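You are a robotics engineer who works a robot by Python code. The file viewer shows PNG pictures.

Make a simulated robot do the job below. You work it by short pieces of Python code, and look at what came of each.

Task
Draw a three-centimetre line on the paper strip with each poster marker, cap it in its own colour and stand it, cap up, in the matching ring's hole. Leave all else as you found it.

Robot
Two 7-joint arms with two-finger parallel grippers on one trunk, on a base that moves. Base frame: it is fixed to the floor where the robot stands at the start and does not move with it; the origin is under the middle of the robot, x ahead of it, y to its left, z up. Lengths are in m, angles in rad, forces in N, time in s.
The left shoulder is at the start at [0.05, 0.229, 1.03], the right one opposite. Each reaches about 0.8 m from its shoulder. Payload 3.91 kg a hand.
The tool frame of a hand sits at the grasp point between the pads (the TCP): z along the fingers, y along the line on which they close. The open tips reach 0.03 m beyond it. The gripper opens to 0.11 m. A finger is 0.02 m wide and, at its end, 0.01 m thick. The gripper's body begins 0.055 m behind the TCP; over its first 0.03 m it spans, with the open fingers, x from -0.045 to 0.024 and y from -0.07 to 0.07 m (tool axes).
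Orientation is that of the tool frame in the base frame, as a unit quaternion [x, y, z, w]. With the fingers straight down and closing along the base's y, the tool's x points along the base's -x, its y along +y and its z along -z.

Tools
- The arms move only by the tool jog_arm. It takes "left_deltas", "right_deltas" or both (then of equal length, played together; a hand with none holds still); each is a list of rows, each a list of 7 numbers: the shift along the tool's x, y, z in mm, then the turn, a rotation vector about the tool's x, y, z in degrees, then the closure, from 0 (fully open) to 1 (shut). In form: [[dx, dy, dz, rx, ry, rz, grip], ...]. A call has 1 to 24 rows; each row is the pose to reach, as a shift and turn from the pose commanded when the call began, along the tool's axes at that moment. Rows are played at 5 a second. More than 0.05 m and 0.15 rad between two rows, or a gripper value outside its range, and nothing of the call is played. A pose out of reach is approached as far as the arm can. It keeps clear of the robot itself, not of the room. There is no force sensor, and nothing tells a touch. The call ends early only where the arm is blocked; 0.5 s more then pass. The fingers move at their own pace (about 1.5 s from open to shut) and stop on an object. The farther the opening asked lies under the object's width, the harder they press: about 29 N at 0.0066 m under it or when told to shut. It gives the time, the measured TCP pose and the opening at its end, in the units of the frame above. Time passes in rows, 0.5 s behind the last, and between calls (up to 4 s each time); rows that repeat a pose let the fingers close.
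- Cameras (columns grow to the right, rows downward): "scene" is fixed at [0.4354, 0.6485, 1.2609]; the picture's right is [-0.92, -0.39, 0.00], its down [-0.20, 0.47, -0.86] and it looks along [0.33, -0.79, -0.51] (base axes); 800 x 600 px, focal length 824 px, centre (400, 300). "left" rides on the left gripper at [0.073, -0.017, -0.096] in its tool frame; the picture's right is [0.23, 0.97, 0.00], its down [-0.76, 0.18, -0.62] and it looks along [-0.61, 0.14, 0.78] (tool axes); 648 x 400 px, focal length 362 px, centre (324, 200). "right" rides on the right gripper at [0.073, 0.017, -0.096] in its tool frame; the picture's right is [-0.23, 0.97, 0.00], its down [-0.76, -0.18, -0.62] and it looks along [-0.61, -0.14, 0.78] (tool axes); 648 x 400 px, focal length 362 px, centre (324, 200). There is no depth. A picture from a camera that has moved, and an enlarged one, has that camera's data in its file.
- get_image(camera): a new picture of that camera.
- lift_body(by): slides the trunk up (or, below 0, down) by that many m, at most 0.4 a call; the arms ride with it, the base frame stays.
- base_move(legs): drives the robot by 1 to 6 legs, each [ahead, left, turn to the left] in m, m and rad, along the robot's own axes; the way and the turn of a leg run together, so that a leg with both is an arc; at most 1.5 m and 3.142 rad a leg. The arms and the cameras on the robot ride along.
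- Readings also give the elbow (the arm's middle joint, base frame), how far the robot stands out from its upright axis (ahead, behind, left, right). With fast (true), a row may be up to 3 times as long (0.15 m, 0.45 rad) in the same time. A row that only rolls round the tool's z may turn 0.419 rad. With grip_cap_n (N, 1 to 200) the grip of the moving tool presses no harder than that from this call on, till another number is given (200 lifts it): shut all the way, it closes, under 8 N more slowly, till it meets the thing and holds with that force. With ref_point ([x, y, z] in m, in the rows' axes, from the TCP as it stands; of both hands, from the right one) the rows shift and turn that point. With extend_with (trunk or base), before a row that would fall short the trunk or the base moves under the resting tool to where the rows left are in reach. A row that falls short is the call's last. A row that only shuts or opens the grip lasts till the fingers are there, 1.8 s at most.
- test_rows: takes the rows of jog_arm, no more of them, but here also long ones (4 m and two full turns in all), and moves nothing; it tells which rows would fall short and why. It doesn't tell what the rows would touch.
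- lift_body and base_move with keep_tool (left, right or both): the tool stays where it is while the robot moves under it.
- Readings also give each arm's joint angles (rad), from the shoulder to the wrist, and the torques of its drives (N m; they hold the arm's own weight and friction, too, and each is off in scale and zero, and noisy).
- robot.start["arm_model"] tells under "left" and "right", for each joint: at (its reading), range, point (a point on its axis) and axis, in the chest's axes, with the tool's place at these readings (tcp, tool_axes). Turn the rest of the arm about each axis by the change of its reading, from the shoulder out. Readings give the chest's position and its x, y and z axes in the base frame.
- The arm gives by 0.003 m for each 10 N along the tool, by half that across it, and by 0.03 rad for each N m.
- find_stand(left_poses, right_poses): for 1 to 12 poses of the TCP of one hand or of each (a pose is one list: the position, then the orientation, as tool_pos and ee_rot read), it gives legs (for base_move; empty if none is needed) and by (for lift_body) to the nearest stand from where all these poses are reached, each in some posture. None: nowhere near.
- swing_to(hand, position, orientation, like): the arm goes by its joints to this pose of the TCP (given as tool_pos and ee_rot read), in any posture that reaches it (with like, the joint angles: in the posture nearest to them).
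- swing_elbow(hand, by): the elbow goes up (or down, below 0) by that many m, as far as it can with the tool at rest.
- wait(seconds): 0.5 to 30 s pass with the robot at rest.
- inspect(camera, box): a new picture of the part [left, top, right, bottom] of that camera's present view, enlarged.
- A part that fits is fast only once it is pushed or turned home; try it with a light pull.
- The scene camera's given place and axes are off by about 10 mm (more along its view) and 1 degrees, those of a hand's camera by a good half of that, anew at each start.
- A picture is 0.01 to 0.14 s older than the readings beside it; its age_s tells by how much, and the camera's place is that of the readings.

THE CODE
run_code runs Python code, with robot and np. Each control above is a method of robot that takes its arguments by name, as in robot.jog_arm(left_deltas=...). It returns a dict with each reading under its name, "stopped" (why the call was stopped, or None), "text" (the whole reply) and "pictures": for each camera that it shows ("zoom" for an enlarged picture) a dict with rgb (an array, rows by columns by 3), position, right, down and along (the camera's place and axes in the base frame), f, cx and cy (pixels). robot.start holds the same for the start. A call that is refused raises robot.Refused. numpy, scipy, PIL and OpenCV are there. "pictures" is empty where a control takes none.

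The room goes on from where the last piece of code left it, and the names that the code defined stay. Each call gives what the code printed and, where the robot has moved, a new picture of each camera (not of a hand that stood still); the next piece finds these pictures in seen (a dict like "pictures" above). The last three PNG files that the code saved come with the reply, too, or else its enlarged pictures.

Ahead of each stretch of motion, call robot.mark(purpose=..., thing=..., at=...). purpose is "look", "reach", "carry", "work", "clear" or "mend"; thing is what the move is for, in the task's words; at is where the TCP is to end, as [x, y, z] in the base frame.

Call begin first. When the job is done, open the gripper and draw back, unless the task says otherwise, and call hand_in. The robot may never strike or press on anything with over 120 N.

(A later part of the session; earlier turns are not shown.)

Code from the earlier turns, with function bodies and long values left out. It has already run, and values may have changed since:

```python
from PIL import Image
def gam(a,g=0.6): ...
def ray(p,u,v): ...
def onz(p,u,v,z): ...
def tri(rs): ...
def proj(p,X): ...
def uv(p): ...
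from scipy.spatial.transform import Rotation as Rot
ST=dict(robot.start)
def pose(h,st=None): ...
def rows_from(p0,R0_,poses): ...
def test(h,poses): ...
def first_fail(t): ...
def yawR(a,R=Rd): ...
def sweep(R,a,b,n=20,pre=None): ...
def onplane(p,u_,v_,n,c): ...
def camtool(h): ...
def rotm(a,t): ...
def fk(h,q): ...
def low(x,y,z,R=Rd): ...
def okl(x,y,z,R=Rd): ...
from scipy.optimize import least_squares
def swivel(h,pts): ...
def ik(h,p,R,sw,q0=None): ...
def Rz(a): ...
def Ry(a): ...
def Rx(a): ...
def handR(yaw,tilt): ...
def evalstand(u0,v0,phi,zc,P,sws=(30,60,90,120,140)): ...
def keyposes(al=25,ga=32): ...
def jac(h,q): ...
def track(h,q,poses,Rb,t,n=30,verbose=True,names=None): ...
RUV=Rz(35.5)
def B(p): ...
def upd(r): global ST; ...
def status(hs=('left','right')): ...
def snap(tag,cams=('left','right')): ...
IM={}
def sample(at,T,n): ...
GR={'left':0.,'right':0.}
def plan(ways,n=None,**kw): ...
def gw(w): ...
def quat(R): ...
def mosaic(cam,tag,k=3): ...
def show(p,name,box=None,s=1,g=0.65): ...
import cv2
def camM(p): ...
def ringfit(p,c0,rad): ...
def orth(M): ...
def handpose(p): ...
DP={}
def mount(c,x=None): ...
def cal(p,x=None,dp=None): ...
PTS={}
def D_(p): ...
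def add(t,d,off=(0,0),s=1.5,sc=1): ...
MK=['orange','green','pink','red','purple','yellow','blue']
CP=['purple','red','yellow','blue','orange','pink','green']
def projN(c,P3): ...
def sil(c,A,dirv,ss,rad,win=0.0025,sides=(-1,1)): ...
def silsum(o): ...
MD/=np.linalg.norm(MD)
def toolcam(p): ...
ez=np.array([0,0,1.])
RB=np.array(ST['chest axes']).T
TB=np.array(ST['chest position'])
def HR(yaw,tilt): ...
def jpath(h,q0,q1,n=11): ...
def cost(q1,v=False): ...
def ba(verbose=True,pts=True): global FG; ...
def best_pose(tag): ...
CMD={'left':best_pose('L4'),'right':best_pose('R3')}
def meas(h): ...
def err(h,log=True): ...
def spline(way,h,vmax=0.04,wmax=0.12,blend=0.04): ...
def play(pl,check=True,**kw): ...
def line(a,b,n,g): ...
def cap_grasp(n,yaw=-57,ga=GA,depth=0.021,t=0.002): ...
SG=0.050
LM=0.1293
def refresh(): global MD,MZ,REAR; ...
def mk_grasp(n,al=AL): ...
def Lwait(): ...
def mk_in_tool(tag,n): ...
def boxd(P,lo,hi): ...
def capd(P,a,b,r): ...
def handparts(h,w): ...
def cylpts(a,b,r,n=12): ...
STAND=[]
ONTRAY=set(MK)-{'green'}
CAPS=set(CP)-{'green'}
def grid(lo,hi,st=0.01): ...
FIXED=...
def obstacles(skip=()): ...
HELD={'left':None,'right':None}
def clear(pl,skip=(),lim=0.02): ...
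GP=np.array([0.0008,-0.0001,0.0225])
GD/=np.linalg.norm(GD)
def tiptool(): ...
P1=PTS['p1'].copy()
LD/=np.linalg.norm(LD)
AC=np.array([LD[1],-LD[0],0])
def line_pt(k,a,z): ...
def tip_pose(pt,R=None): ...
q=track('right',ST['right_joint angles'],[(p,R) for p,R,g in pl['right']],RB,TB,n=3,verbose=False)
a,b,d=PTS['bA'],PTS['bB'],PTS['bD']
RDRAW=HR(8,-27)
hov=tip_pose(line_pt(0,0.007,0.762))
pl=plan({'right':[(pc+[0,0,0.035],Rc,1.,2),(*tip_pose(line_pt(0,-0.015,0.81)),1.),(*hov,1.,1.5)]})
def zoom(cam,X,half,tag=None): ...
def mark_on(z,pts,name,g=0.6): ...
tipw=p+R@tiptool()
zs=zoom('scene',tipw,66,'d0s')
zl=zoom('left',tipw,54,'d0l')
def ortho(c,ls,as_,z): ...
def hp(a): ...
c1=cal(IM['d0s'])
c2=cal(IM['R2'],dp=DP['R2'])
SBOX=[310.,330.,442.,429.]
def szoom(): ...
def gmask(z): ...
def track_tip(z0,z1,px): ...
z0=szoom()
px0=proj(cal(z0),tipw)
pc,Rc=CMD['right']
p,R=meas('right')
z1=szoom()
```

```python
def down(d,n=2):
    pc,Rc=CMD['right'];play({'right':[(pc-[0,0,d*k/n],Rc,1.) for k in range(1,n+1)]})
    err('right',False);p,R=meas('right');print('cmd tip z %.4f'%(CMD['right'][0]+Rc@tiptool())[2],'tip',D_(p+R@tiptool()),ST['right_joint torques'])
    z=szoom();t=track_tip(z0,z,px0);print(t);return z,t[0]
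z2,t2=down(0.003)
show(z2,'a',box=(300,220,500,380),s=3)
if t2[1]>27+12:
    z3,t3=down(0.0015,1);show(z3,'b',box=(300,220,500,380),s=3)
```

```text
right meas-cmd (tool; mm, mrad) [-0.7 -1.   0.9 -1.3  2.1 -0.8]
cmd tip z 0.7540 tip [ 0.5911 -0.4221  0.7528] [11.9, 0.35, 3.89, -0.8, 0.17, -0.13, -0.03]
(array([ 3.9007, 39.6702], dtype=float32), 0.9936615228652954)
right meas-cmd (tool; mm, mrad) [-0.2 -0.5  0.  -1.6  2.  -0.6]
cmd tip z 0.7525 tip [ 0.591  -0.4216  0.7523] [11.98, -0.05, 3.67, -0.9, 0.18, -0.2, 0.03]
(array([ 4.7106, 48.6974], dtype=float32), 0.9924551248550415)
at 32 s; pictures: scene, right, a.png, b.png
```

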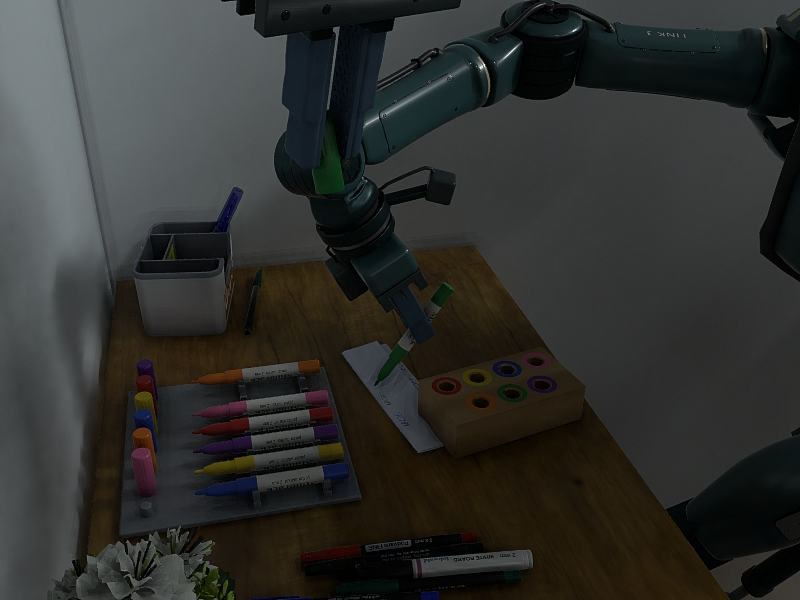

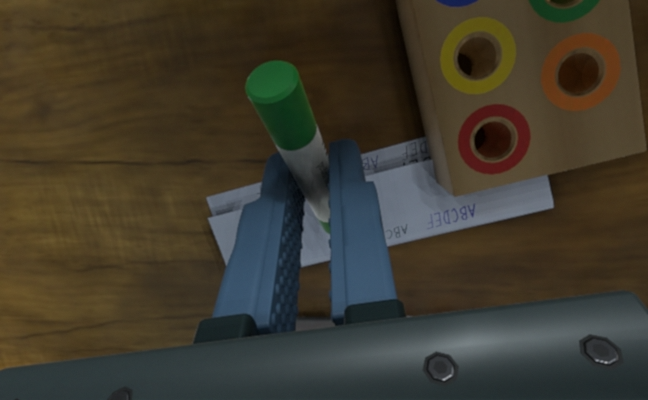

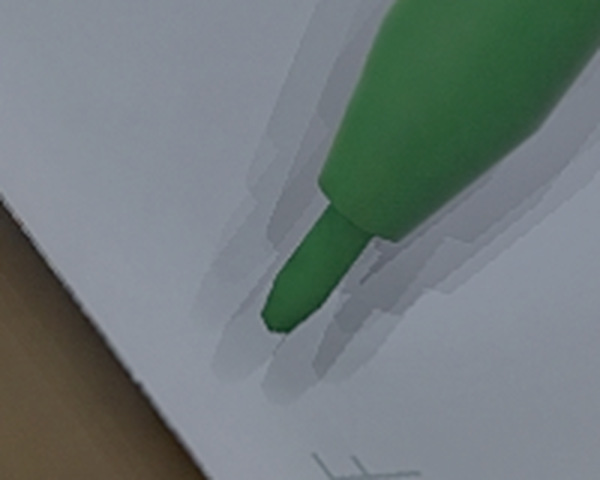

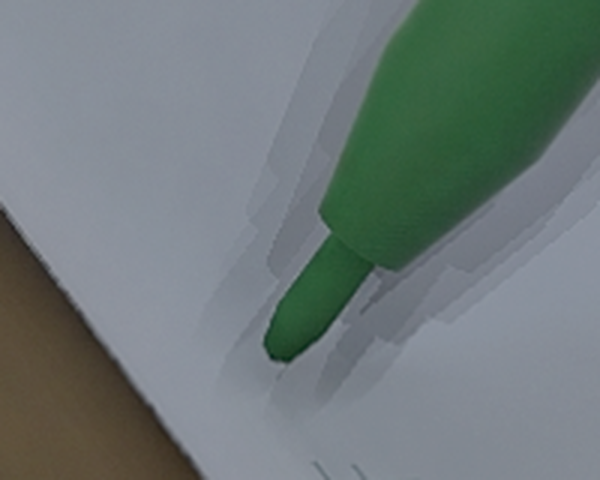

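```python
def shift(za,zb,box):
    a=hp(za['rgb'])[box[1]:box[3],box[0]:box[2]];b=hp(zb['rgb'])[box[1]-15:box[3]+15,box[0]-15:box[2]+15]
    res=cv2.matchTemplate(b.astype(np.float32),a.astype(np.float32),cv2.TM_CCOEFF_NORMED);_,mx,_,l=cv2.minMaxLoc(res)
    def sub(a,b,c): return 0.5*(a-c)/(a-2*b+c)
    return np.array([l[0]+sub(*res[l[1],l[0]-1:l[0]+2])-15,l[1]+sub(*res[l[1]-1:l[1]+2,l[0]])-15]).round(2),round(mx,2)
PB={'p1':(170,115,230,170),'p2':(380,55,450,100),'text':(410,385,500,460),'blue':(495,495,610,580),'block':(640,290,700,340),'tray':(40,200,110,260)}
for k,b in PB.items(): print(k,[shift(z0,z,b) for z in(z1,z2,z3)])
show(z3,'a')
zl=zoom('left',tipw,54,'d1l');show(zl,'b')
```

```text
p1 [(array([-0.08, -1.84], dtype=float32), 1.0), (array([ 0.17, -2.2 ], dtype=float32), 1.0), (array([0.33, 0.57], dtype=float32), 0.99)]
p2 [(array([ 0.68, -1.69], dtype=float32), 0.94), (array([ 0.8 , -1.73], dtype=float32), 0.95), (array([ 0.91, -3.99], dtype=float32), 0.83)]
text [(array([ 0.22, -0.15], dtype=float32), 1.0), (array([ 0.34, -0.26], dtype=float32), 0.99), (array([0.41, 1.14], dtype=float32), 0.98)]
blue [(array([ 0.21, -0.14], dtype=float32), 1.0), (array([ 0.17, -0.11], dtype=float32), 1.0), (array([0.06, 0.02], dtype=float32), 1.0)]
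block [(array([-0.07,  0.07], dtype=float32), 1.0), (array([-0.04,  0.09], dtype=float32), 1.0), (array([ 0.17, -0.03], dtype=float32), 1.0)]
tray [(array([0.03, 0.04], dtype=float32), 0.99), (array([0.03, 0.05], dtype=float32), 0.99), (array([0.02, 0.05], dtype=float32), 0.99)]
at 32 s; pictures: a.png, b.png
```

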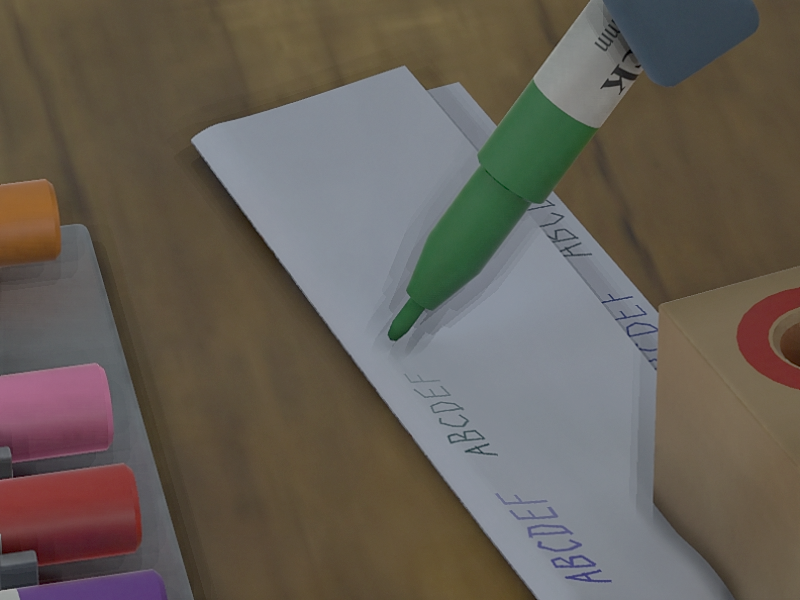

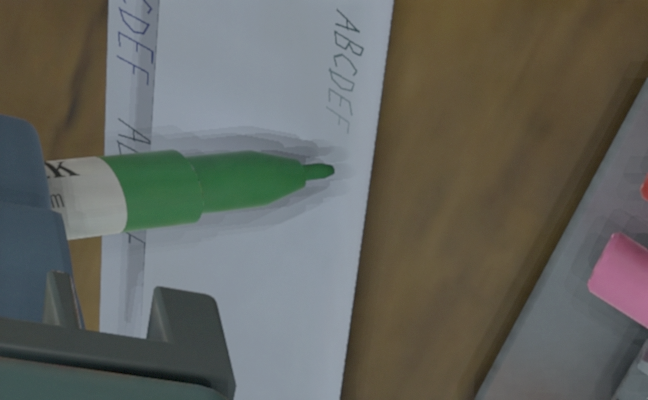

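```python
z4,t4=down(0.0015,1)
for k,b in PB.items(): print(k,shift(z0,z4,b))
show(z4,'a',box=(150,30,650,450),s=1.6)
zr=zoom('right',CMD['right'][0]+CMD['right'][1]@(GP-GD*0.035),108,'d4r')
```

```text
right meas-cmd (tool; mm, mrad) [-0.5 -0.1  0.9 -1.6  2.9 -0.6]
cmd tip z 0.7510 tip [ 0.5907 -0.4212  0.7498] [11.88, 0.16, 3.76, -0.79, 0.25, -0.16, 0.02]
(array([ 3.8699, 57.5693], dtype=float32), 0.9917871356010437)
p1 (array([-0.31,  1.86], dtype=float32), 0.99)
p2 (array([-0.67, -6.09], dtype=float32), 0.76)
text (array([0.92, 3.04], dtype=float32), 0.91)
blue (array([ 0.32, -0.32], dtype=float32), 0.98)
block (array([-0.06,  0.09], dtype=float32), 1.0)
tray (array([0.02, 0.07], dtype=float32), 0.99)
at 33 s; pictures: scene, a.png
```

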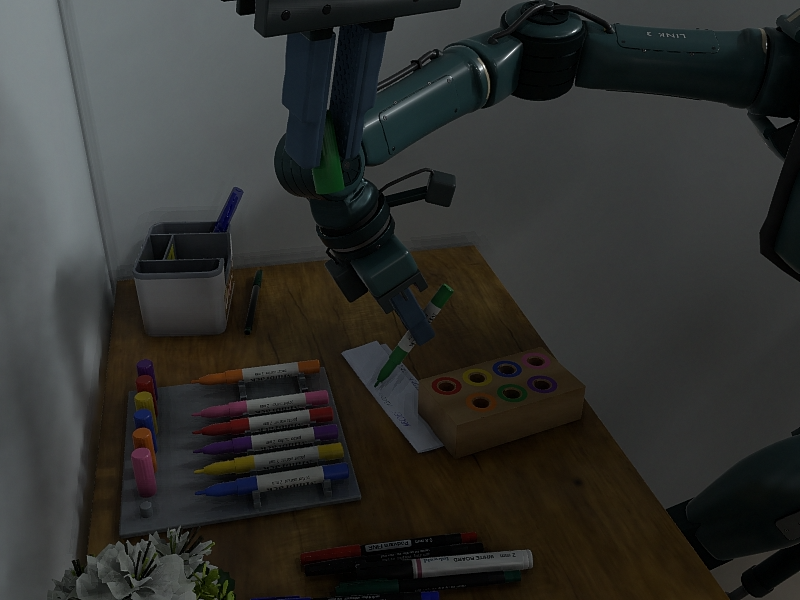

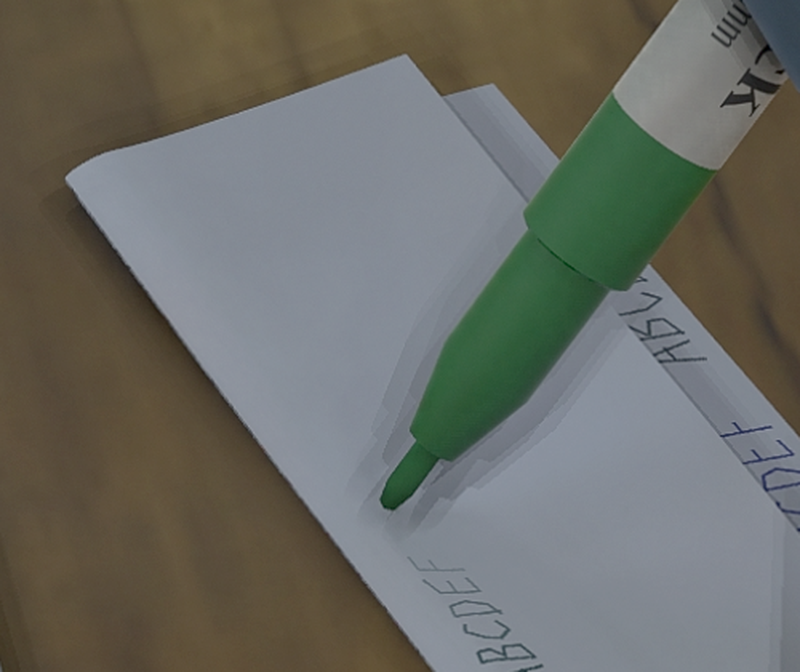

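```python
z5,t5=down(0.0012,1)
for k,b in PB.items(): print(k,shift(z0,z5,b))
show(z5,'a',box=(300,240,500,400),s=3)
zr2=zoom('right',CMD['right'][0]+CMD['right'][1]@(GP-GD*0.035),108,'d5r')
print(zr['cx'],zr2['cx'],zr['cy'],zr2['cy'])
```

```text
right meas-cmd (tool; mm, mrad) [-0.5 -0.1  0.  -2.1  1.5 -2. ]
cmd tip z 0.7498 tip [ 0.5912 -0.421   0.7495] [11.85, 0.39, 3.66, -0.82, 0.11, -0.13, -0.04]
(array([ 6.9486, 64.9609], dtype=float32), 0.9924444556236267)
p1 (array([-3.06,  1.51], dtype=float32), 0.99)
p2 (array([-3.15, -0.67], dtype=float32), 0.95)
text (array([0.64, 5.01], dtype=float32), 0.84)
blue (array([0.09, 0.31], dtype=float32), 0.96)
block (array([-1.16,  0.79], dtype=float32), 0.97)
tray (array([0.04, 0.06], dtype=float32), 0.99)
430.1 428.6 445.0 448.6
at 33 s; pictures: scene, a.png
```

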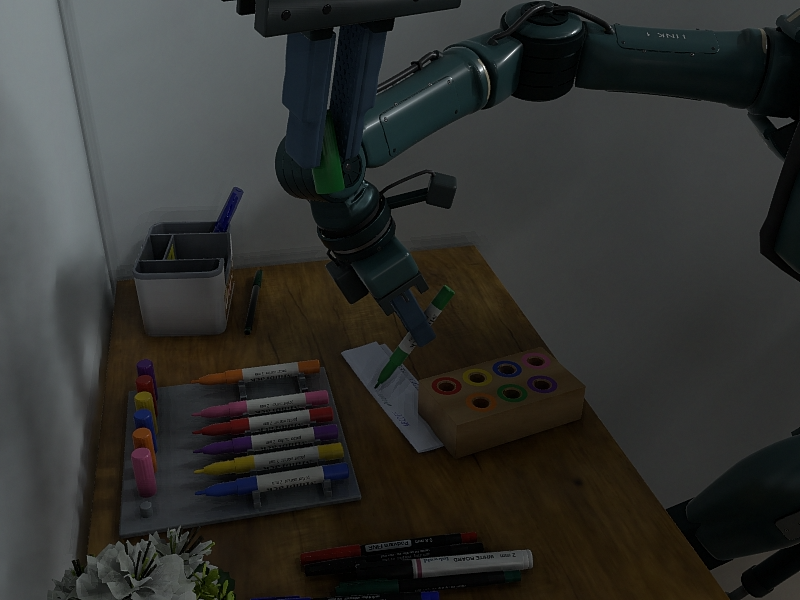

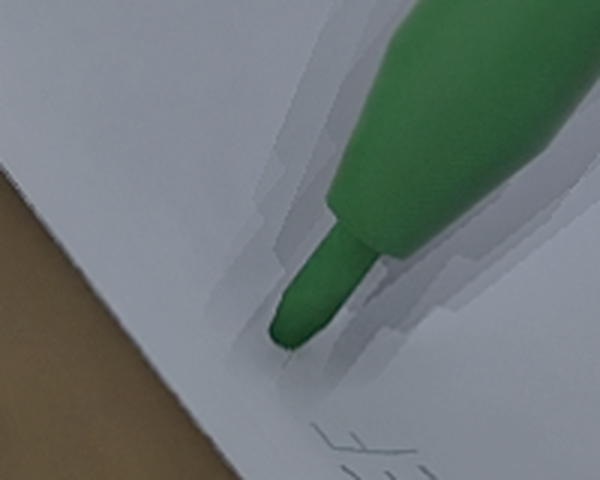

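```python
def tq(h,n=12): return np.mean([robot.get_image(camera=h)[h+'_joint torques'] for _ in range(n)],0)
q5=tq('right')
z6,t6=down(0.0008,1);q6=tq('right');print(q5,q6-q5)
for k,b in PB.items(): print(k,shift(z0,z6,b))
show(z6,'a',box=(300,240,500,400),s=3)
def force(h,dt):
    J,_,_,_=jac(h,np.array(ST[h+'_joint angles']));return D_(RB@np.linalg.lstsq(J[:3].T[:4],-dt[:4],rcond=None)[0])
print(force('right',q6-q5))
```

```text
Traceback (most recent call last):
  File "code43", line 3, in <module>
    q5=tq('right')
  File "code43", line 2, in tq
    def tq(h,n=12): return np.mean([robot.get_image(camera=h)[h+'_joint torques'] for _ in range(n)],0)
                                    ~~~~~~~~~~~~~~~~~~~~~~~~~^^^^^^^^^^^^^^^^^^^^
KeyError: 'right_joint torques'
at 33 s; pictures: none, as the robot has not moved
```

```python
q5=np.array(ST['right_joint torques'])
z6,t6=down(0.0008,1);q6=np.array(ST['right_joint torques'])
for k,b in PB.items(): print(k,shift(z0,z6,b))
show(z6,'a',box=(300,240,500,400),s=3)
def force(h,dt):
    J,_,_,_=jac(h,np.array(ST[h+'_joint angles']));return D_(RB@np.linalg.lstsq(J[:3].T[:6],-dt[:6],rcond=None)[0])
print(force('right',q6-q5))
```

```text
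right meas-cmd (tool; mm, mrad) [-0.1 -0.2 -0.7 -1.8  1.5 -1.8]
cmd tip z 0.7490 tip [ 0.5911 -0.4211  0.7495] [12.2, 0.72, 3.73, -0.82, 0.22, -0.1, 0.02]
(array([ 6.8203, 64.8063], dtype=float32), 0.9922396540641785)
p1 (array([-2.84,  1.35], dtype=float32), 0.99)
p2 (array([-2.84, -0.12], dtype=float32), 0.98)
text (array([0.76, 4.84], dtype=float32), 0.84)
blue (array([0.11, 0.2 ], dtype=float32), 0.97)
block (array([-1.  ,  0.69], dtype=float32), 0.97)
tray (array([0.04, 0.04], dtype=float32), 0.99)
[ 0.1147  0.4542 -0.778 ]
at 34 s; pictures: scene, a.png
```

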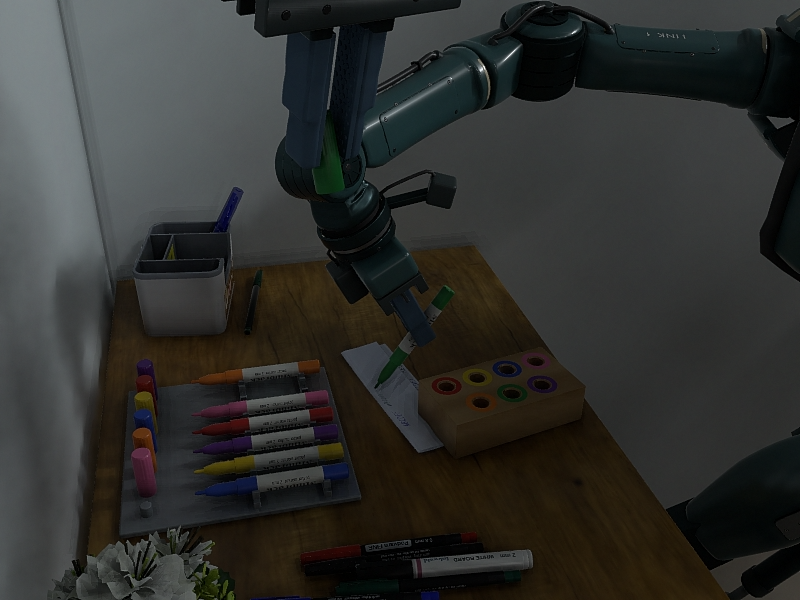

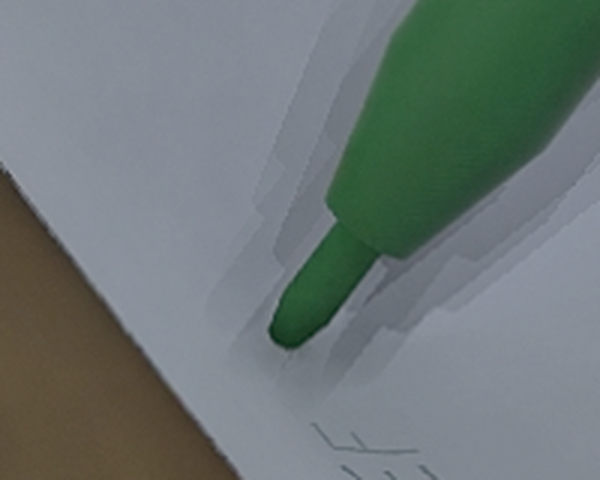

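```python
def stroke(d,n,dz=0):
    pc,Rc=CMD['right'];play({'right':[(pc-AC*d*k/n-[0,0,dz*k/n],Rc,1.) for k in range(1,n+1)]})
    err('right',False);p,R=meas('right');print('cmd tip z %.4f'%(CMD['right'][0]+Rc@tiptool())[2],'tip',D_(p+R@tiptool()),ST['right_joint torques'])
    z=szoom();t=track_tip(z0,z,px0);print(t)
    for k,b in PB.items(): print(k,shift(z0,z,b),end='; ')
    return z
print('per mm of stroke',proj(cal(z0),tipw-AC*0.001)-px0)
robot.mark(purpose='work',thing='line on the paper strip, green',at=list(CMD['right'][0]-AC*0.032))
z7=stroke(0.010,3);show(z7,'a',box=(150,30,650,450),s=1.6)
```

```text
per mm of stroke [ 5.3631 -1.4701]
right meas-cmd (tool; mm, mrad) [-0.6  0.1 -0.5 -1.2  3.4 -1.2]
cmd tip z 0.7490 tip [ 0.5816 -0.4232  0.749 ] [11.86, 1.39, 3.89, -0.32, 0.18, -0.27, -0.04]
(array([55.2628, 52.3667], dtype=float32), 0.9904152154922485)
p1 (array([-0.96,  1.4 ], dtype=float32), 0.98); p2 (array([-2.76,  4.31], dtype=float32), 0.78); text (array([0.76, 4.17], dtype=float32), 0.89); blue (array([0.04, 0.13], dtype=float32), 0.97); block (array([-0.86,  0.28], dtype=float32), 0.98); tray (array([0.05, 0.07], dtype=float32), 0.98);
at 35 s; pictures: scene, right, a.png
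```

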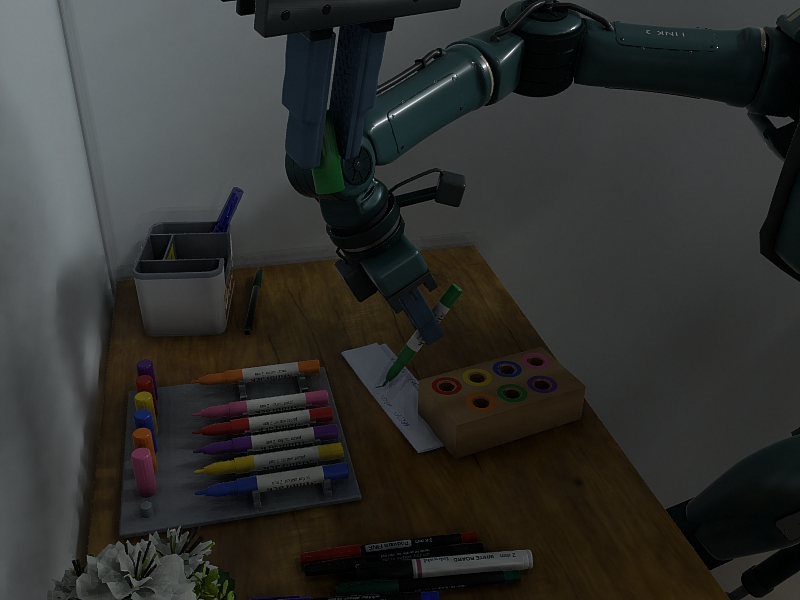

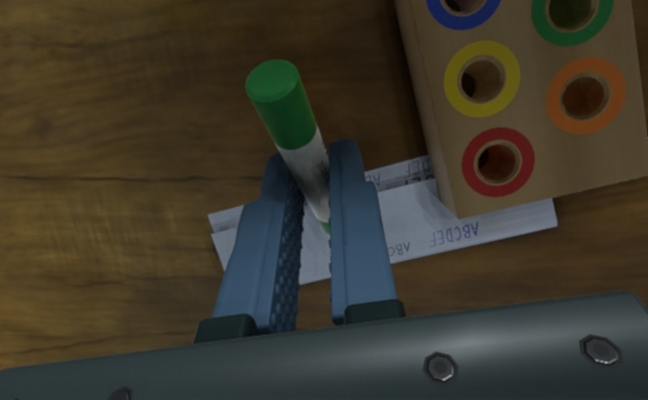

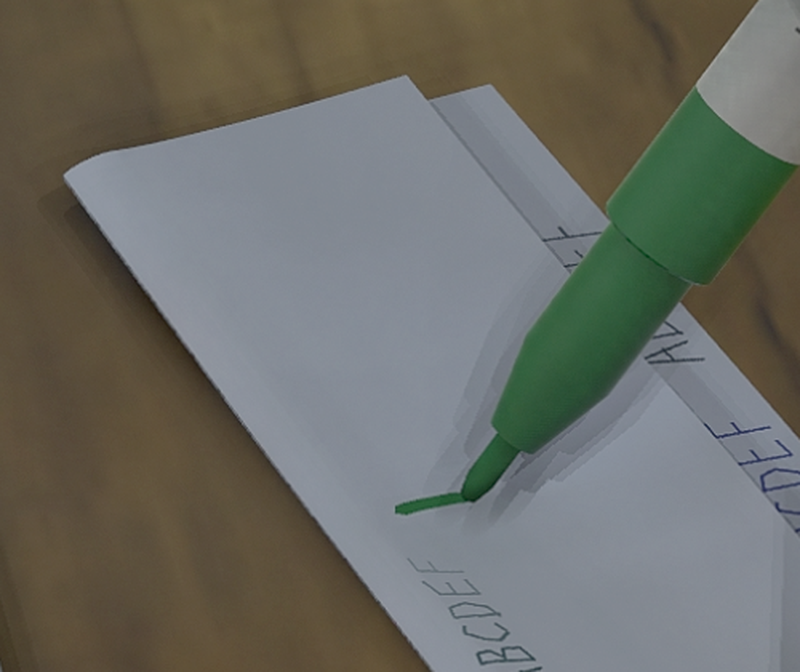

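```python
pc,Rc=CMD['right']
rows=[(pc-AC*0.0225*k/6,Rc,1.) for k in range(1,7)];e=rows[-1][0]
rows+=[(e,Rc,1.),(e+[0,0,0.004],Rc,1.),(e+[0,0,0.015],Rc,1.),(e+[0,0,0.03],Rc,1.)]
play({'right':rows});err('right');status(('right',))
z8=szoom();show(z8,'a')
for k,b in PB.items(): print(k,shift(z0,z8,b),end='; ')
mosaic('right','R8');show(IM['R8'],'R8',box=(600,100,1200,800))
zl=zoom('left',tipw,54,'d8l');show(zl,'b')
```

```text
right meas-cmd (tool; mm, mrad) [-0.9  0.3  0.6 -2.2  3.2 -0.9]
right tcp [ 0.5222 -0.4329  0.8604] w 0.0123 elbow [ 0.37  -0.6    1.074] q [ 1.72  0.15 -1.81  1.24  2.04 -1.82  0.57] sw 105
t 37.5 chest [ 0.1241 -0.2345  1.0302] [0.2389, -0.1216, 0.264] [0.575, 0.295, 0.503, 0.325]
p1 (array([-0.04, -5.66], dtype=float32), 0.99); p2 (array([ 0.48, -6.84], dtype=float32), 0.75); text (array([ 0.53, -0.1 ], dtype=float32), 0.98); blue (array([-0.14, -0.51], dtype=float32), 0.98); block (array([-0.15,  0.17], dtype=float32), 1.0); tray (array([-0.03,  0.  ], dtype=float32), 0.99);
at 37 s; pictures: scene, right, a.png, R8.png, b.png
```

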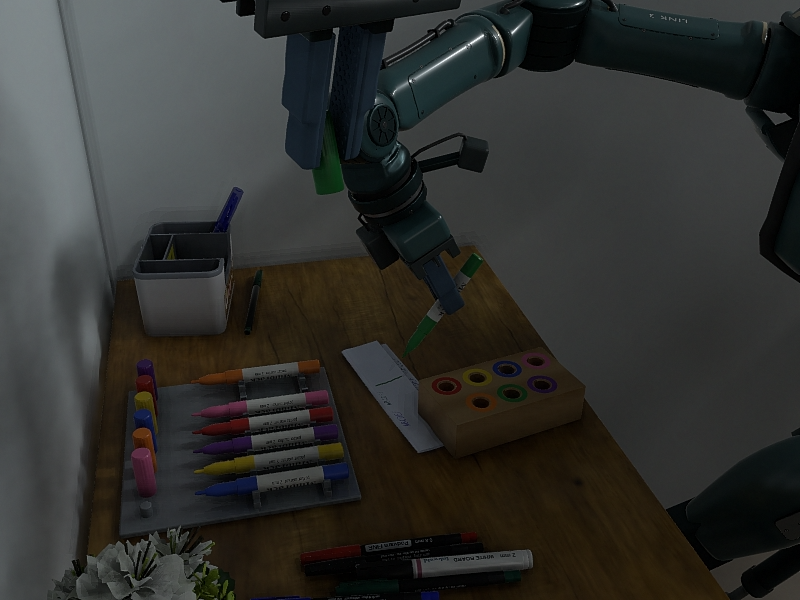

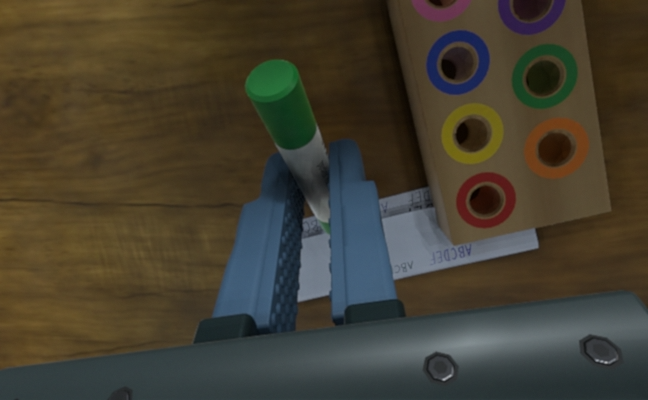

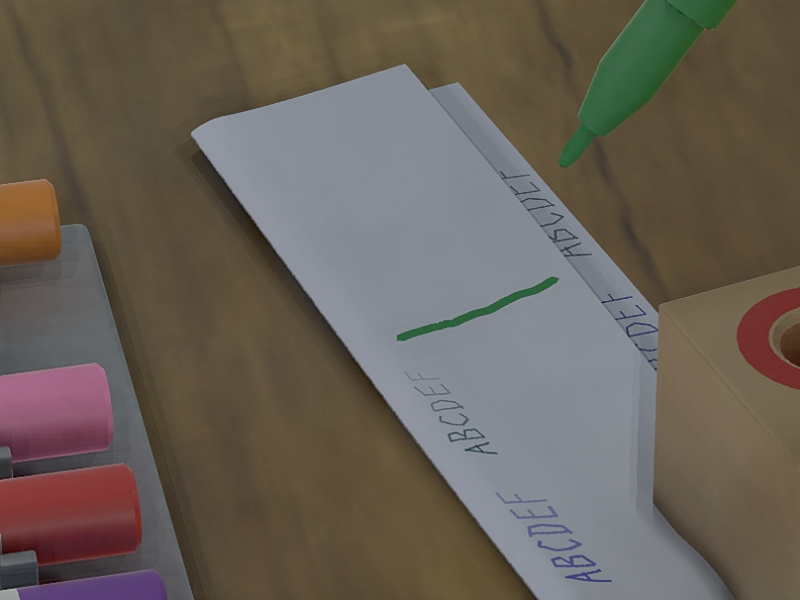

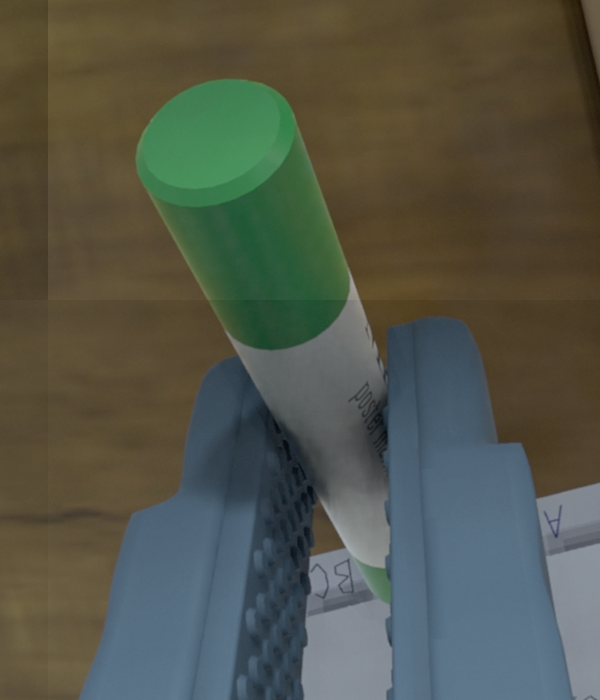

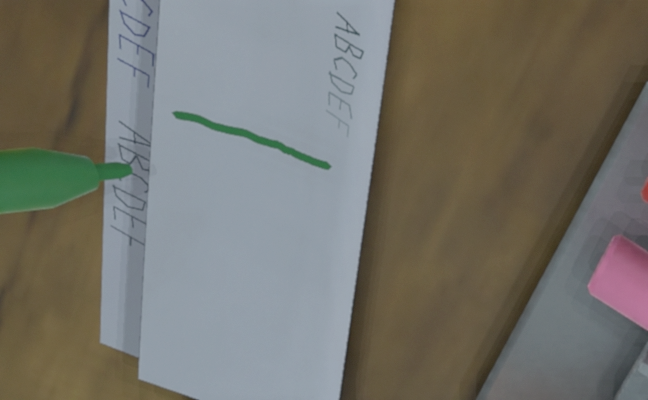

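```python
c=cal(z8);a,b=onz(c,398,338,0.752),onz(c,558,279,0.7535);print('line',np.linalg.norm(a-b),D_(a),D_(b))
def wrist_way(a,b,n,g,lift=0.0):
    (p0,R0_),(p1,R1)=a,b;w0,w1=p0-R0_[:,2]*0.19,p1-R1[:,2]*0.19;dv=Rot.from_matrix(R0_.T@R1).as_rotvec();out=[]
    for k in range(1,n+1):
        s=k/n;R=R0_@Rot.from_rotvec(dv*s).as_matrix();out.append((w0+(w1-w0)*s+[0,0,lift*np.sin(np.pi*s)]+R[:,2]*0.19,R,g))
    return out
# cap in the left tool frame (from the grasp picture): top centre and direction to the mouth
p0,R=handpose(IM['L5']);CT_=R.T@(PTS['cap_green']-p0);CT_[1]=0;CD=R.T@(-ez);CD[1]=0;CD/=np.linalg.norm(CD);CL=0.044
print('cap top',CT_,CD)
HELD['left']=(CT_+CD*0.006,CT_+CD*(CL-0.006),0.008)
MEET=B([0.69,-0.27,1.005])
RP=HR(65,115)
def present(): return MEET-RP@GP,RP
RC=HR(-35,30)
def precap(gap): 
    mouth=MEET+ez*(LM-SG+gap);return mouth-RC@(CT_+CD*CL),RC
wayR=wrist_way(CMD['right'],present(),6,1.,0.035)
pl=plan({'right':wayR,'left':[(*CMD['left'],1.,1)]+[(precap(0.03)[0]+B([-0.01,0.05,0]),RC,1.),(*precap(0.008),1.)]})
STAND=list(MK);clear(pl);STAND=[]
print(robot.test_rows(**{h+'_deltas':rows_from(*CMD[h],pl[h]) for h in pl})['text'])
for i in range(0,len(pl['right']),3):
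    p,R,g=pl['right'][i];print(D_(p).round(3),D_(p+R@tiptool()).round(3),D_(pl['left'][i][0]).round(3))
q=track('right',ST['right_joint angles'],[(p,R) for p,R,g in pl['right']][3::4],RB,TB,n=8,verbose=True)
```

```text
line 0.03146923479034665 [ 0.59   -0.4216  0.752 ] [ 0.5598 -0.4306  0.7535]
cap top [-0.009   0.      0.0112] [0.5054 0.     0.8629]
rows 23 close: [('r-body/st_red', 16, 0), ('r-held/mk_pink', 14, 3), ('r-held/mk_red', 9, 4), ('r-held/mk_purple', 18, 4), ('r-cam/st_red', 15, 10), ('r-held/other', 15, 22), ('l-held/other', 14, 22)]
every row is in reach
[ 0.527 -0.43   0.859] [ 0.567 -0.423  0.779] [ 0.667 -0.164  1.129]
[ 0.577 -0.399  0.846] [ 0.636 -0.374  0.782] [ 0.667 -0.173  1.135]
[ 0.625 -0.365  0.849] [ 0.697 -0.325  0.811] [ 0.668 -0.182  1.141]
[ 0.666 -0.332  0.868] [ 0.742 -0.283  0.86 ] [ 0.668 -0.19   1.148]
[ 0.695 -0.304  0.897] [ 0.766 -0.253  0.921] [ 0.669 -0.199  1.154]
[ 0.709 -0.286  0.932] [ 0.765 -0.24   0.984] [ 0.67  -0.211  1.158]
[ 0.704 -0.281  0.966] [ 0.74  -0.245  1.04 ] [ 0.673 -0.231  1.154]
[ 0.684 -0.288  0.993] [ 0.696 -0.267  1.08 ] [ 0.678 -0.259  1.143]
0 [ 1.67  0.17 -1.73  1.24  1.92 -1.51  0.44] margin 0.22 sw 100 elbow v -0.278 [ 0.65 -0.28  1.06]
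1 [ 1.59  0.19 -1.62  1.25  1.81 -1.13  0.28] margin 0.54 sw 93 elbow v -0.283 [ 0.65 -0.28  1.03]
2 [ 1.46  0.2  -1.47  1.25  1.77 -0.77  0.04] margin 0.60 sw 83 elbow v -0.289 [ 0.65 -0.29  1.  ]
3 [ 1.24  0.17 -1.21  1.24  1.89 -0.54 -0.45] margin 0.57 sw 65 elbow v -0.291 [ 0.64 -0.28  0.94]
4 [ 0.94  0.02 -0.78  1.21  2.13 -0.64 -1.18] margin 0.42 sw 36 elbow v -0.282 [ 0.59 -0.25  0.86]
at 37 s; pictures: scene
```

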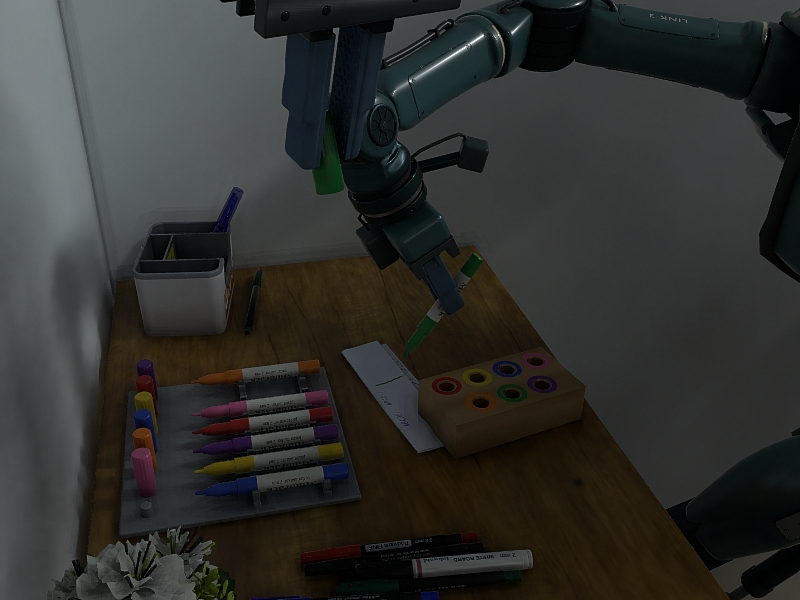

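```python
def wrist_way(a,b,n,g,lift=0.0,pw=1.0):
    (p0,R0_),(p1,R1)=a,b;w0,w1=p0-R0_[:,2]*0.19,p1-R1[:,2]*0.19;dv=Rot.from_matrix(R0_.T@R1).as_rotvec();out=[]
    for k in range(1,n+1):
        s=k/n;R=R0_@Rot.from_rotvec(dv*s).as_matrix();out.append((w0+(w1-w0)*s+[0,0,lift*np.sin(np.pi*s**pw)]+R[:,2]*0.19,R,g))
    return out
wayR=wrist_way(CMD['right'],present(),8,1.,0.06,0.6)
pl=plan({'right':wayR,'left':[(precap(0.03)[0]+B([-0.01,0.05,0]),RC,1.),(*precap(0.010),1.)]})
o=clear(pl)
robot.mark(purpose='carry',thing='green poster marker and its cap',at=list(present()[0]))
r=play(pl);err('left');err('right');status()
def inhand():
    pr,Rr=meas('right');pl_,Rl=meas('left')
    return pr+Rr@GP,Rr@GD,pl_+Rl@(CT_+CD*CL),Rl@CD
gp,gd,mo,cd=inhand();print(D_(gp+gd*(LM-SG)),D_(gd),D_(mo),D_(cd))
zs=zoom('scene',mo-ez*0.015,100,'c0s');mosaic('left','c0l')
mark_on(zs,[gp+gd*(LM-SG),gp+gd*(0.0945-SG),mo],'a');show(IM['c0l'],'b',box=(600,0,1300,700))
```

```text
rows 23 close: [('r-held/other', 17, 22), ('l-held/other', 16, 22)]
left meas-cmd (tool; mm, mrad) [ 2.9  2.4 -1.3  7.9 -7.3  5.5]
right meas-cmd (tool; mm, mrad) [ 0.4 -0.1  0.3 -1.9 -4.6  0.7]
left tcp [ 0.6774 -0.259   1.1429] w 0.0148 elbow [0.47  0.056 1.229] q [ 2.44  0.61 -1.95  1.48  1.98 -1.34  0.55] sw 111
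right tcp [ 0.6823 -0.2884  0.9954] w 0.0123 elbow [ 0.326 -0.509  0.833] q [ 0.82 -0.1  -0.57  1.16  2.23 -0.83 -1.51] sw 20
t 42.8 chest [ 0.1241 -0.2345  1.0303] [0.2388, -0.1216, 0.264] [0.596, 0.295, 0.464, 0.295]
[ 0.6905 -0.2702  1.0841] [ 0.0035 -0.0064  1.    ] [ 0.6889 -0.2667  1.0941] [-0.0014 -0.0039 -1.    ]
at 43 s; pictures: scene, right, left, a.png, b.png
```

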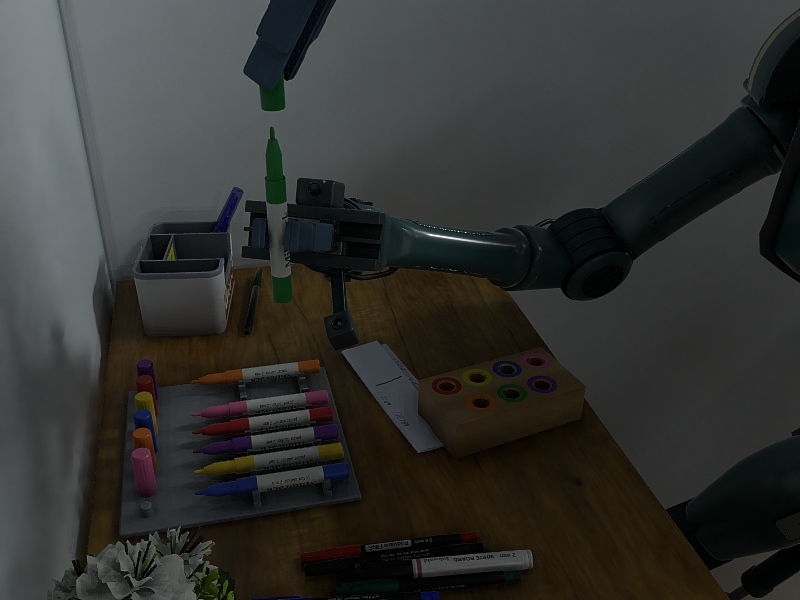

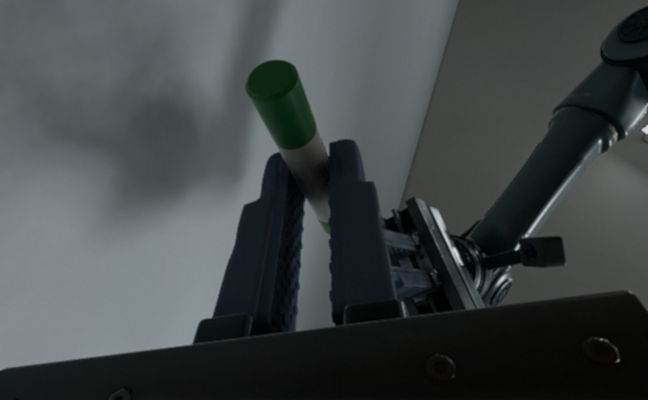

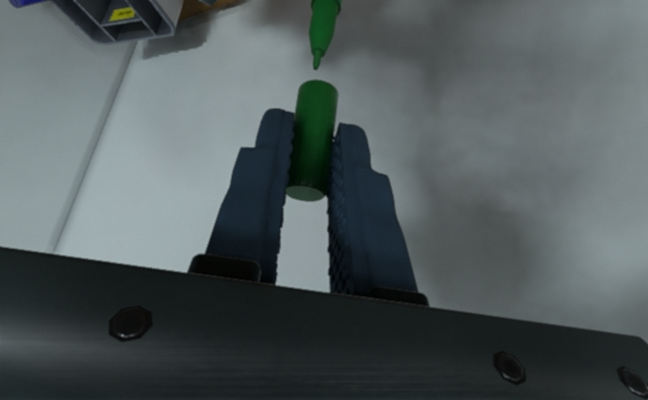

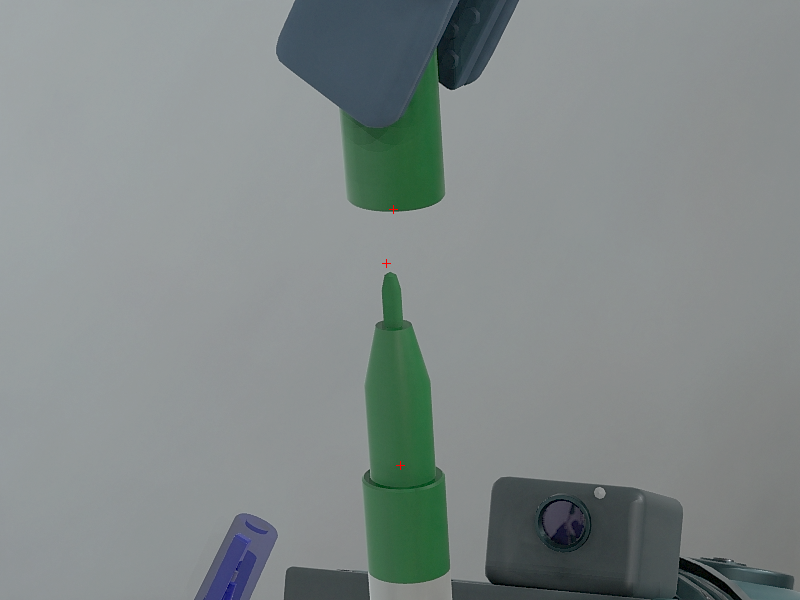

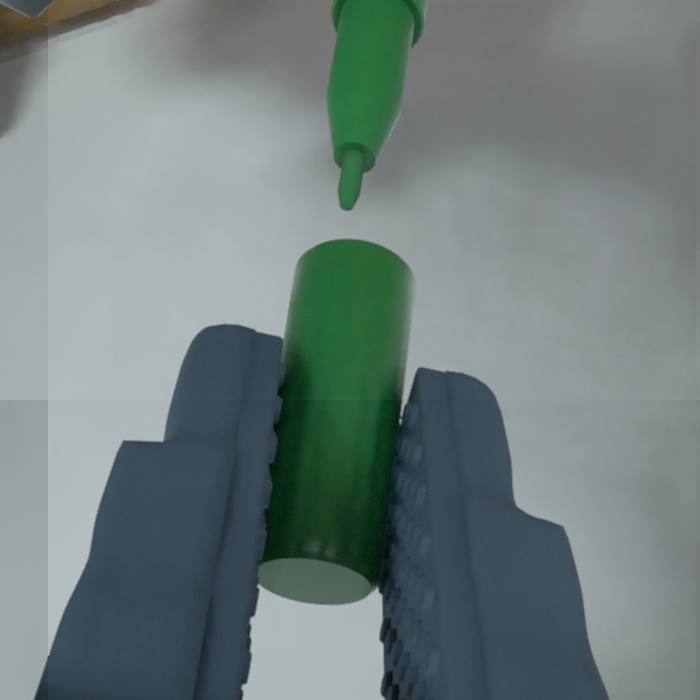

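```python
def fit_axis(cams,A,d,segs,sd_dir=0.01,win=0.003):
    """cams: list of cameras; segs: per camera list of (s0,s1,radius). Returns point at s=0 and direction"""
    e1=np.cross(d,[1,0,0]);e1/=np.linalg.norm(e1);e2=np.cross(d,e1);A0,d0=A.copy(),d.copy();x=np.zeros(4)
    for it,w in enumerate((win,0.0012)):
        rows=[]
        for c,sg in zip(cams,segs):
            for s0,s1,rad in sg:
                o=sil(c,A,d,np.linspace(s0,s1,14),rad,w)
                for s in np.unique(o[:,0]) if len(o) else []:
                    oo=o[o[:,0]==s]
                    if len(oo)==2:
                        n=np.cross(d,A+d*s-c['position']);n/=np.linalg.norm(n)
                        rows.append((s,n,(A+d*s-A0-d0*s)@n+oo[:,2].mean(),(oo[1,2]-oo[0,2])/2-rad))
        def res(x):
            r=[((x[0]+x[2]*s)*(e1@n)+(x[1]+x[3]*s)*(e2@n)-m)/(0.0001+abs(dr)) for s,n,m,dr in rows]
            return np.r_[r,x[2:]/sd_dir,x[:2]/0.005]
        sol=least_squares(res,x,loss='cauchy',x_scale=[1e-3,1e-3,1e-2,1e-2]);x=sol.x
        A=A0+e1*x[0]+e2*x[1];d=d0+e1*x[2]+e2*x[3];d/=np.linalg.norm(d)
    print('  fit n',len(rows),'x',(x*1000).round(1),'dr',np.round(np.median([r[3] for r in rows])*1000,2),'res',np.median(abs(sol.fun)).round(2))
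    return A,d
def align(zs,zl):
    gp,gd,mo,cd=inhand();cs,cl=cal(zs),cal(zl);sh=gp+gd*(0.0945-SG)
    sh,gd=fit_axis([cs,cl],sh,gd,[[(-0.016,-0.004,0.0071),(0.001,0.012,0.0057),(0.026,0.030,0.0016)],[(0.002,0.012,0.0057),(0.027,0.031,0.0016)]])
    mo,cd=fit_axis([cs,cl],mo,cd,[[(-0.013,-0.002,0.0079)],[(-0.011,-0.002,0.0079)]])
    return sh,gd,mo,cd
sh,gd,mo,cd=align(IM['c0s'],IM['c0l'])
off=(sh-mo)-cd*((sh-mo)@cd)
print('marker dir',D_(gd),'cap dir',D_(cd),'offset',D_(off)*1000,'travel',(sh-mo)@cd)
cs=cal(IM['c0s'])
def s_on(c,px,A,d):
    o,r=ray(c,*px);M=np.array([d,-r]).T;return np.linalg.lstsq(M,o-A,rcond=None)[0][0]
print('tip',s_on(cs,(390,272),sh,gd),'shoulder',s_on(cs,(404,477),sh,gd),'mouth',s_on(cs,(396,198),mo,cd))
cl=cal(IM['c0l']);print('tip L',s_on(cl,(947,209),sh,gd))
```

```text
fit n 70 x [-0.4  0.2 -4.3  3.4] dr -0.3 res 0.03
  fit n 28 x [ 0.3  0.4  1.9 -0.1] dr -0.2 res 0.1
marker dir [-0.0017 -0.0079  1.    ] cap dir [-0.0025 -0.0056 -1.    ] offset [ 1.6695 -3.1901  0.0136] travel 0.04476343456377262
tip 0.0333365182098733 shoulder -0.002094624625313194 mouth -0.0018919525454428581
tip L 0.03418202750956363
at 43 s; pictures: none, as the robot has not moved
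```

```python
def corrected(sh,gd,mo,cd,gain_rot=1.0):
    pc,Rc=CMD['left'];ax=np.cross(cd,-gd)*gain_rot;Rr=Rot.from_rotvec(ax).as_matrix()
    off=(sh-mo)-gd*((sh-mo)@gd)
    moc=pc+Rc@(CT_+CD*CL)
    return moc+off+Rr@(pc-moc),Rr@Rc
p1_,R1_=corrected(sh,gd,mo,cd)
robot.mark(purpose='work',thing='green cap',at=list(p1_-gd*0.05))
r=play({'left':[(p1_-gd*d,R1_,1.) for d in(0.003,0.010,0.018,0.023)]})
err('left',False)
zs=zoom('scene',MEET+ez*0.06,100,'c1s');zl=zoom('left',MEET+ez*0.07,108,'c1l')
def align2(zs,zl):
    gp,gd,mo,cd=inhand();cs,cl=cal(zs),cal(zl);sh=gp+gd*(0.0945-SG)
    sh,gd=fit_axis([cs,cl],sh,gd,[[(-0.016,-0.005,0.0070),(0.001,0.011,0.0055)],[(-0.014,-0.005,0.0070),(0.002,0.011,0.0055)]],sd_dir=0.005)
    mo,cd=fit_axis([cs,cl],mo,cd,[[(-0.014,-0.004,0.0077)],[(-0.012,-0.004,0.0077)]],sd_dir=0.005)
    off=(sh-mo)-gd*((sh-mo)@gd)
    print('marker dir',D_(gd),'cap dir',D_(cd),'offset',D_(off)*1000,'travel',(sh-mo)@cd)
    return sh,gd,mo,cd
sh,gd,mo,cd=align2(zs,zl)
show(zs,'a');show(zl,'b')
```

```text
left meas-cmd (tool; mm, mrad) [ 1.6  2.  -0.8  7.2 -7.1  4.2]
  fit n 45 x [-1.3 -0.4 -1.4  2. ] dr -0.19 res 0.08
  fit n 28 x [0.2 0.8 0.3 1.3] dr -0.01 res 0.13
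marker dir [ 0.0013 -0.0058  1.    ] cap dir [ 0.0014  0.0101 -0.9999] offset [-0.5518 -0.1581 -0.0002] travel 0.02190888398206565
at 44 s; pictures: scene, left, a.png, b.png
```

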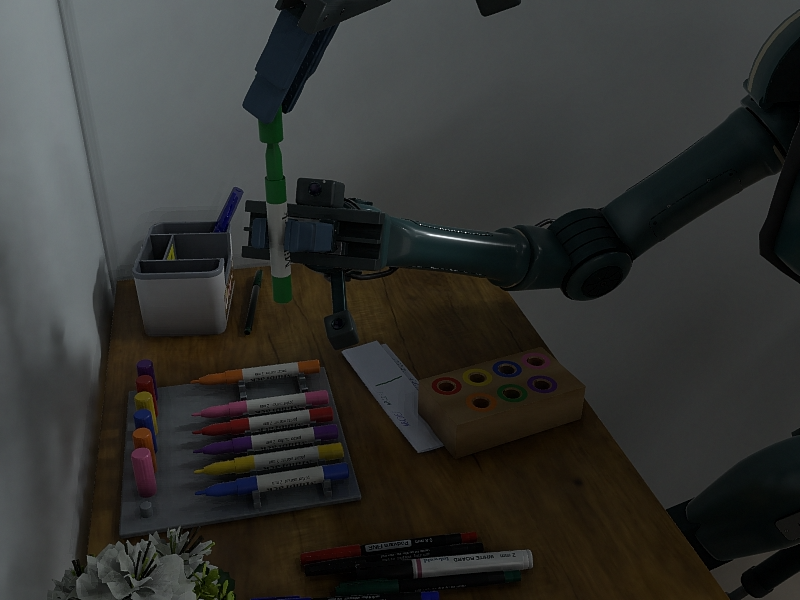

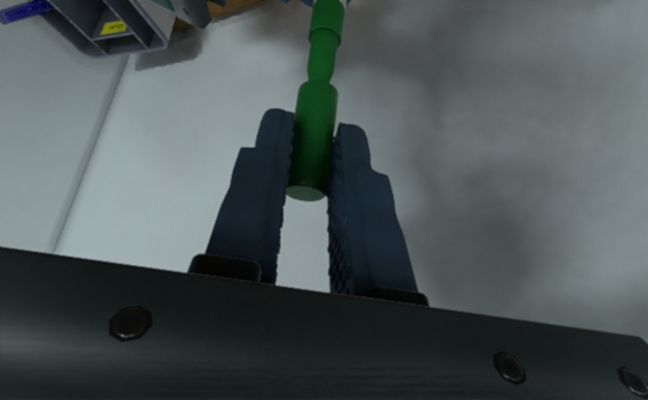

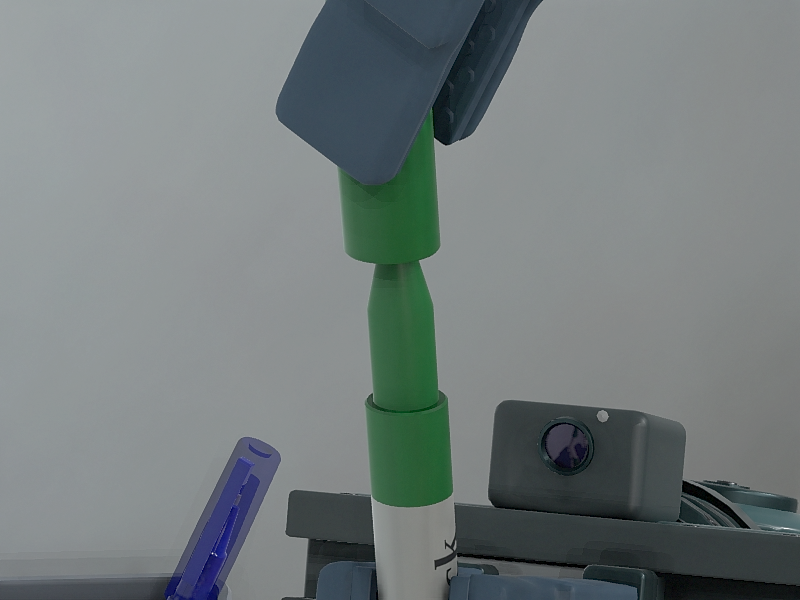

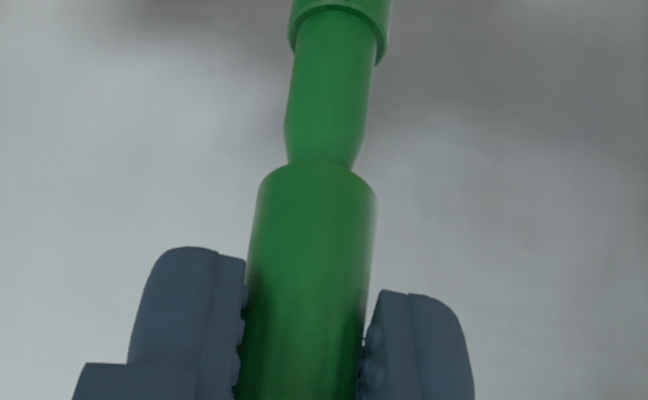

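```python
cs=cal(zs);trav=s_on(cs,(393,249),sh,gd)-s_on(cs,(407,401),sh,gd);print('travel',trav)
p1_,R1_=corrected(sh,gd,mo,cd,0.0)
tqL,tqR=np.array(ST['left_joint torques']),np.array(ST['right_joint torques']);pr0=meas('right');pl0=meas('left')
r=play({'left':[(p1_-gd*d,R1_,1.) for d in(0.003,0.009,0.015,0.021,trav,trav+0.002)]})
def pressinfo():
    pr,pl_=meas('right'),meas('left')
    print('R moved',D_(pr[0]+pr[1]@GP-pr0[0]-pr0[1]@GP)*1000,'L moved',D_(pl_[0]+pl_[1]@CT_-pl0[0]-pl0[1]@CT_)*1000,'force L',force('left',np.array(ST['left_joint torques'])-tqL).round(1),'R',force('right',np.array(ST['right_joint torques'])-tqR).round(1),ST['left_width'],ST['right_width'])
pressinfo()
zs=zoom('scene',MEET+ez*0.045,67,'c2s');zl=zoom('left',MEET+ez*0.055,108,'c2l');show(zs,'a');show(zl,'b')
```

```text
travel 0.026586392794276017
R moved [-0.0303 -0.1827 -0.9404] L moved [ -1.1131   1.0763 -26.436 ] force L [ 1.6 -2.4  3.5] R [ 0.2  0.3 -3. ] 0.0148 0.0123
at 45 s; pictures: scene, left, a.png, b.png
```

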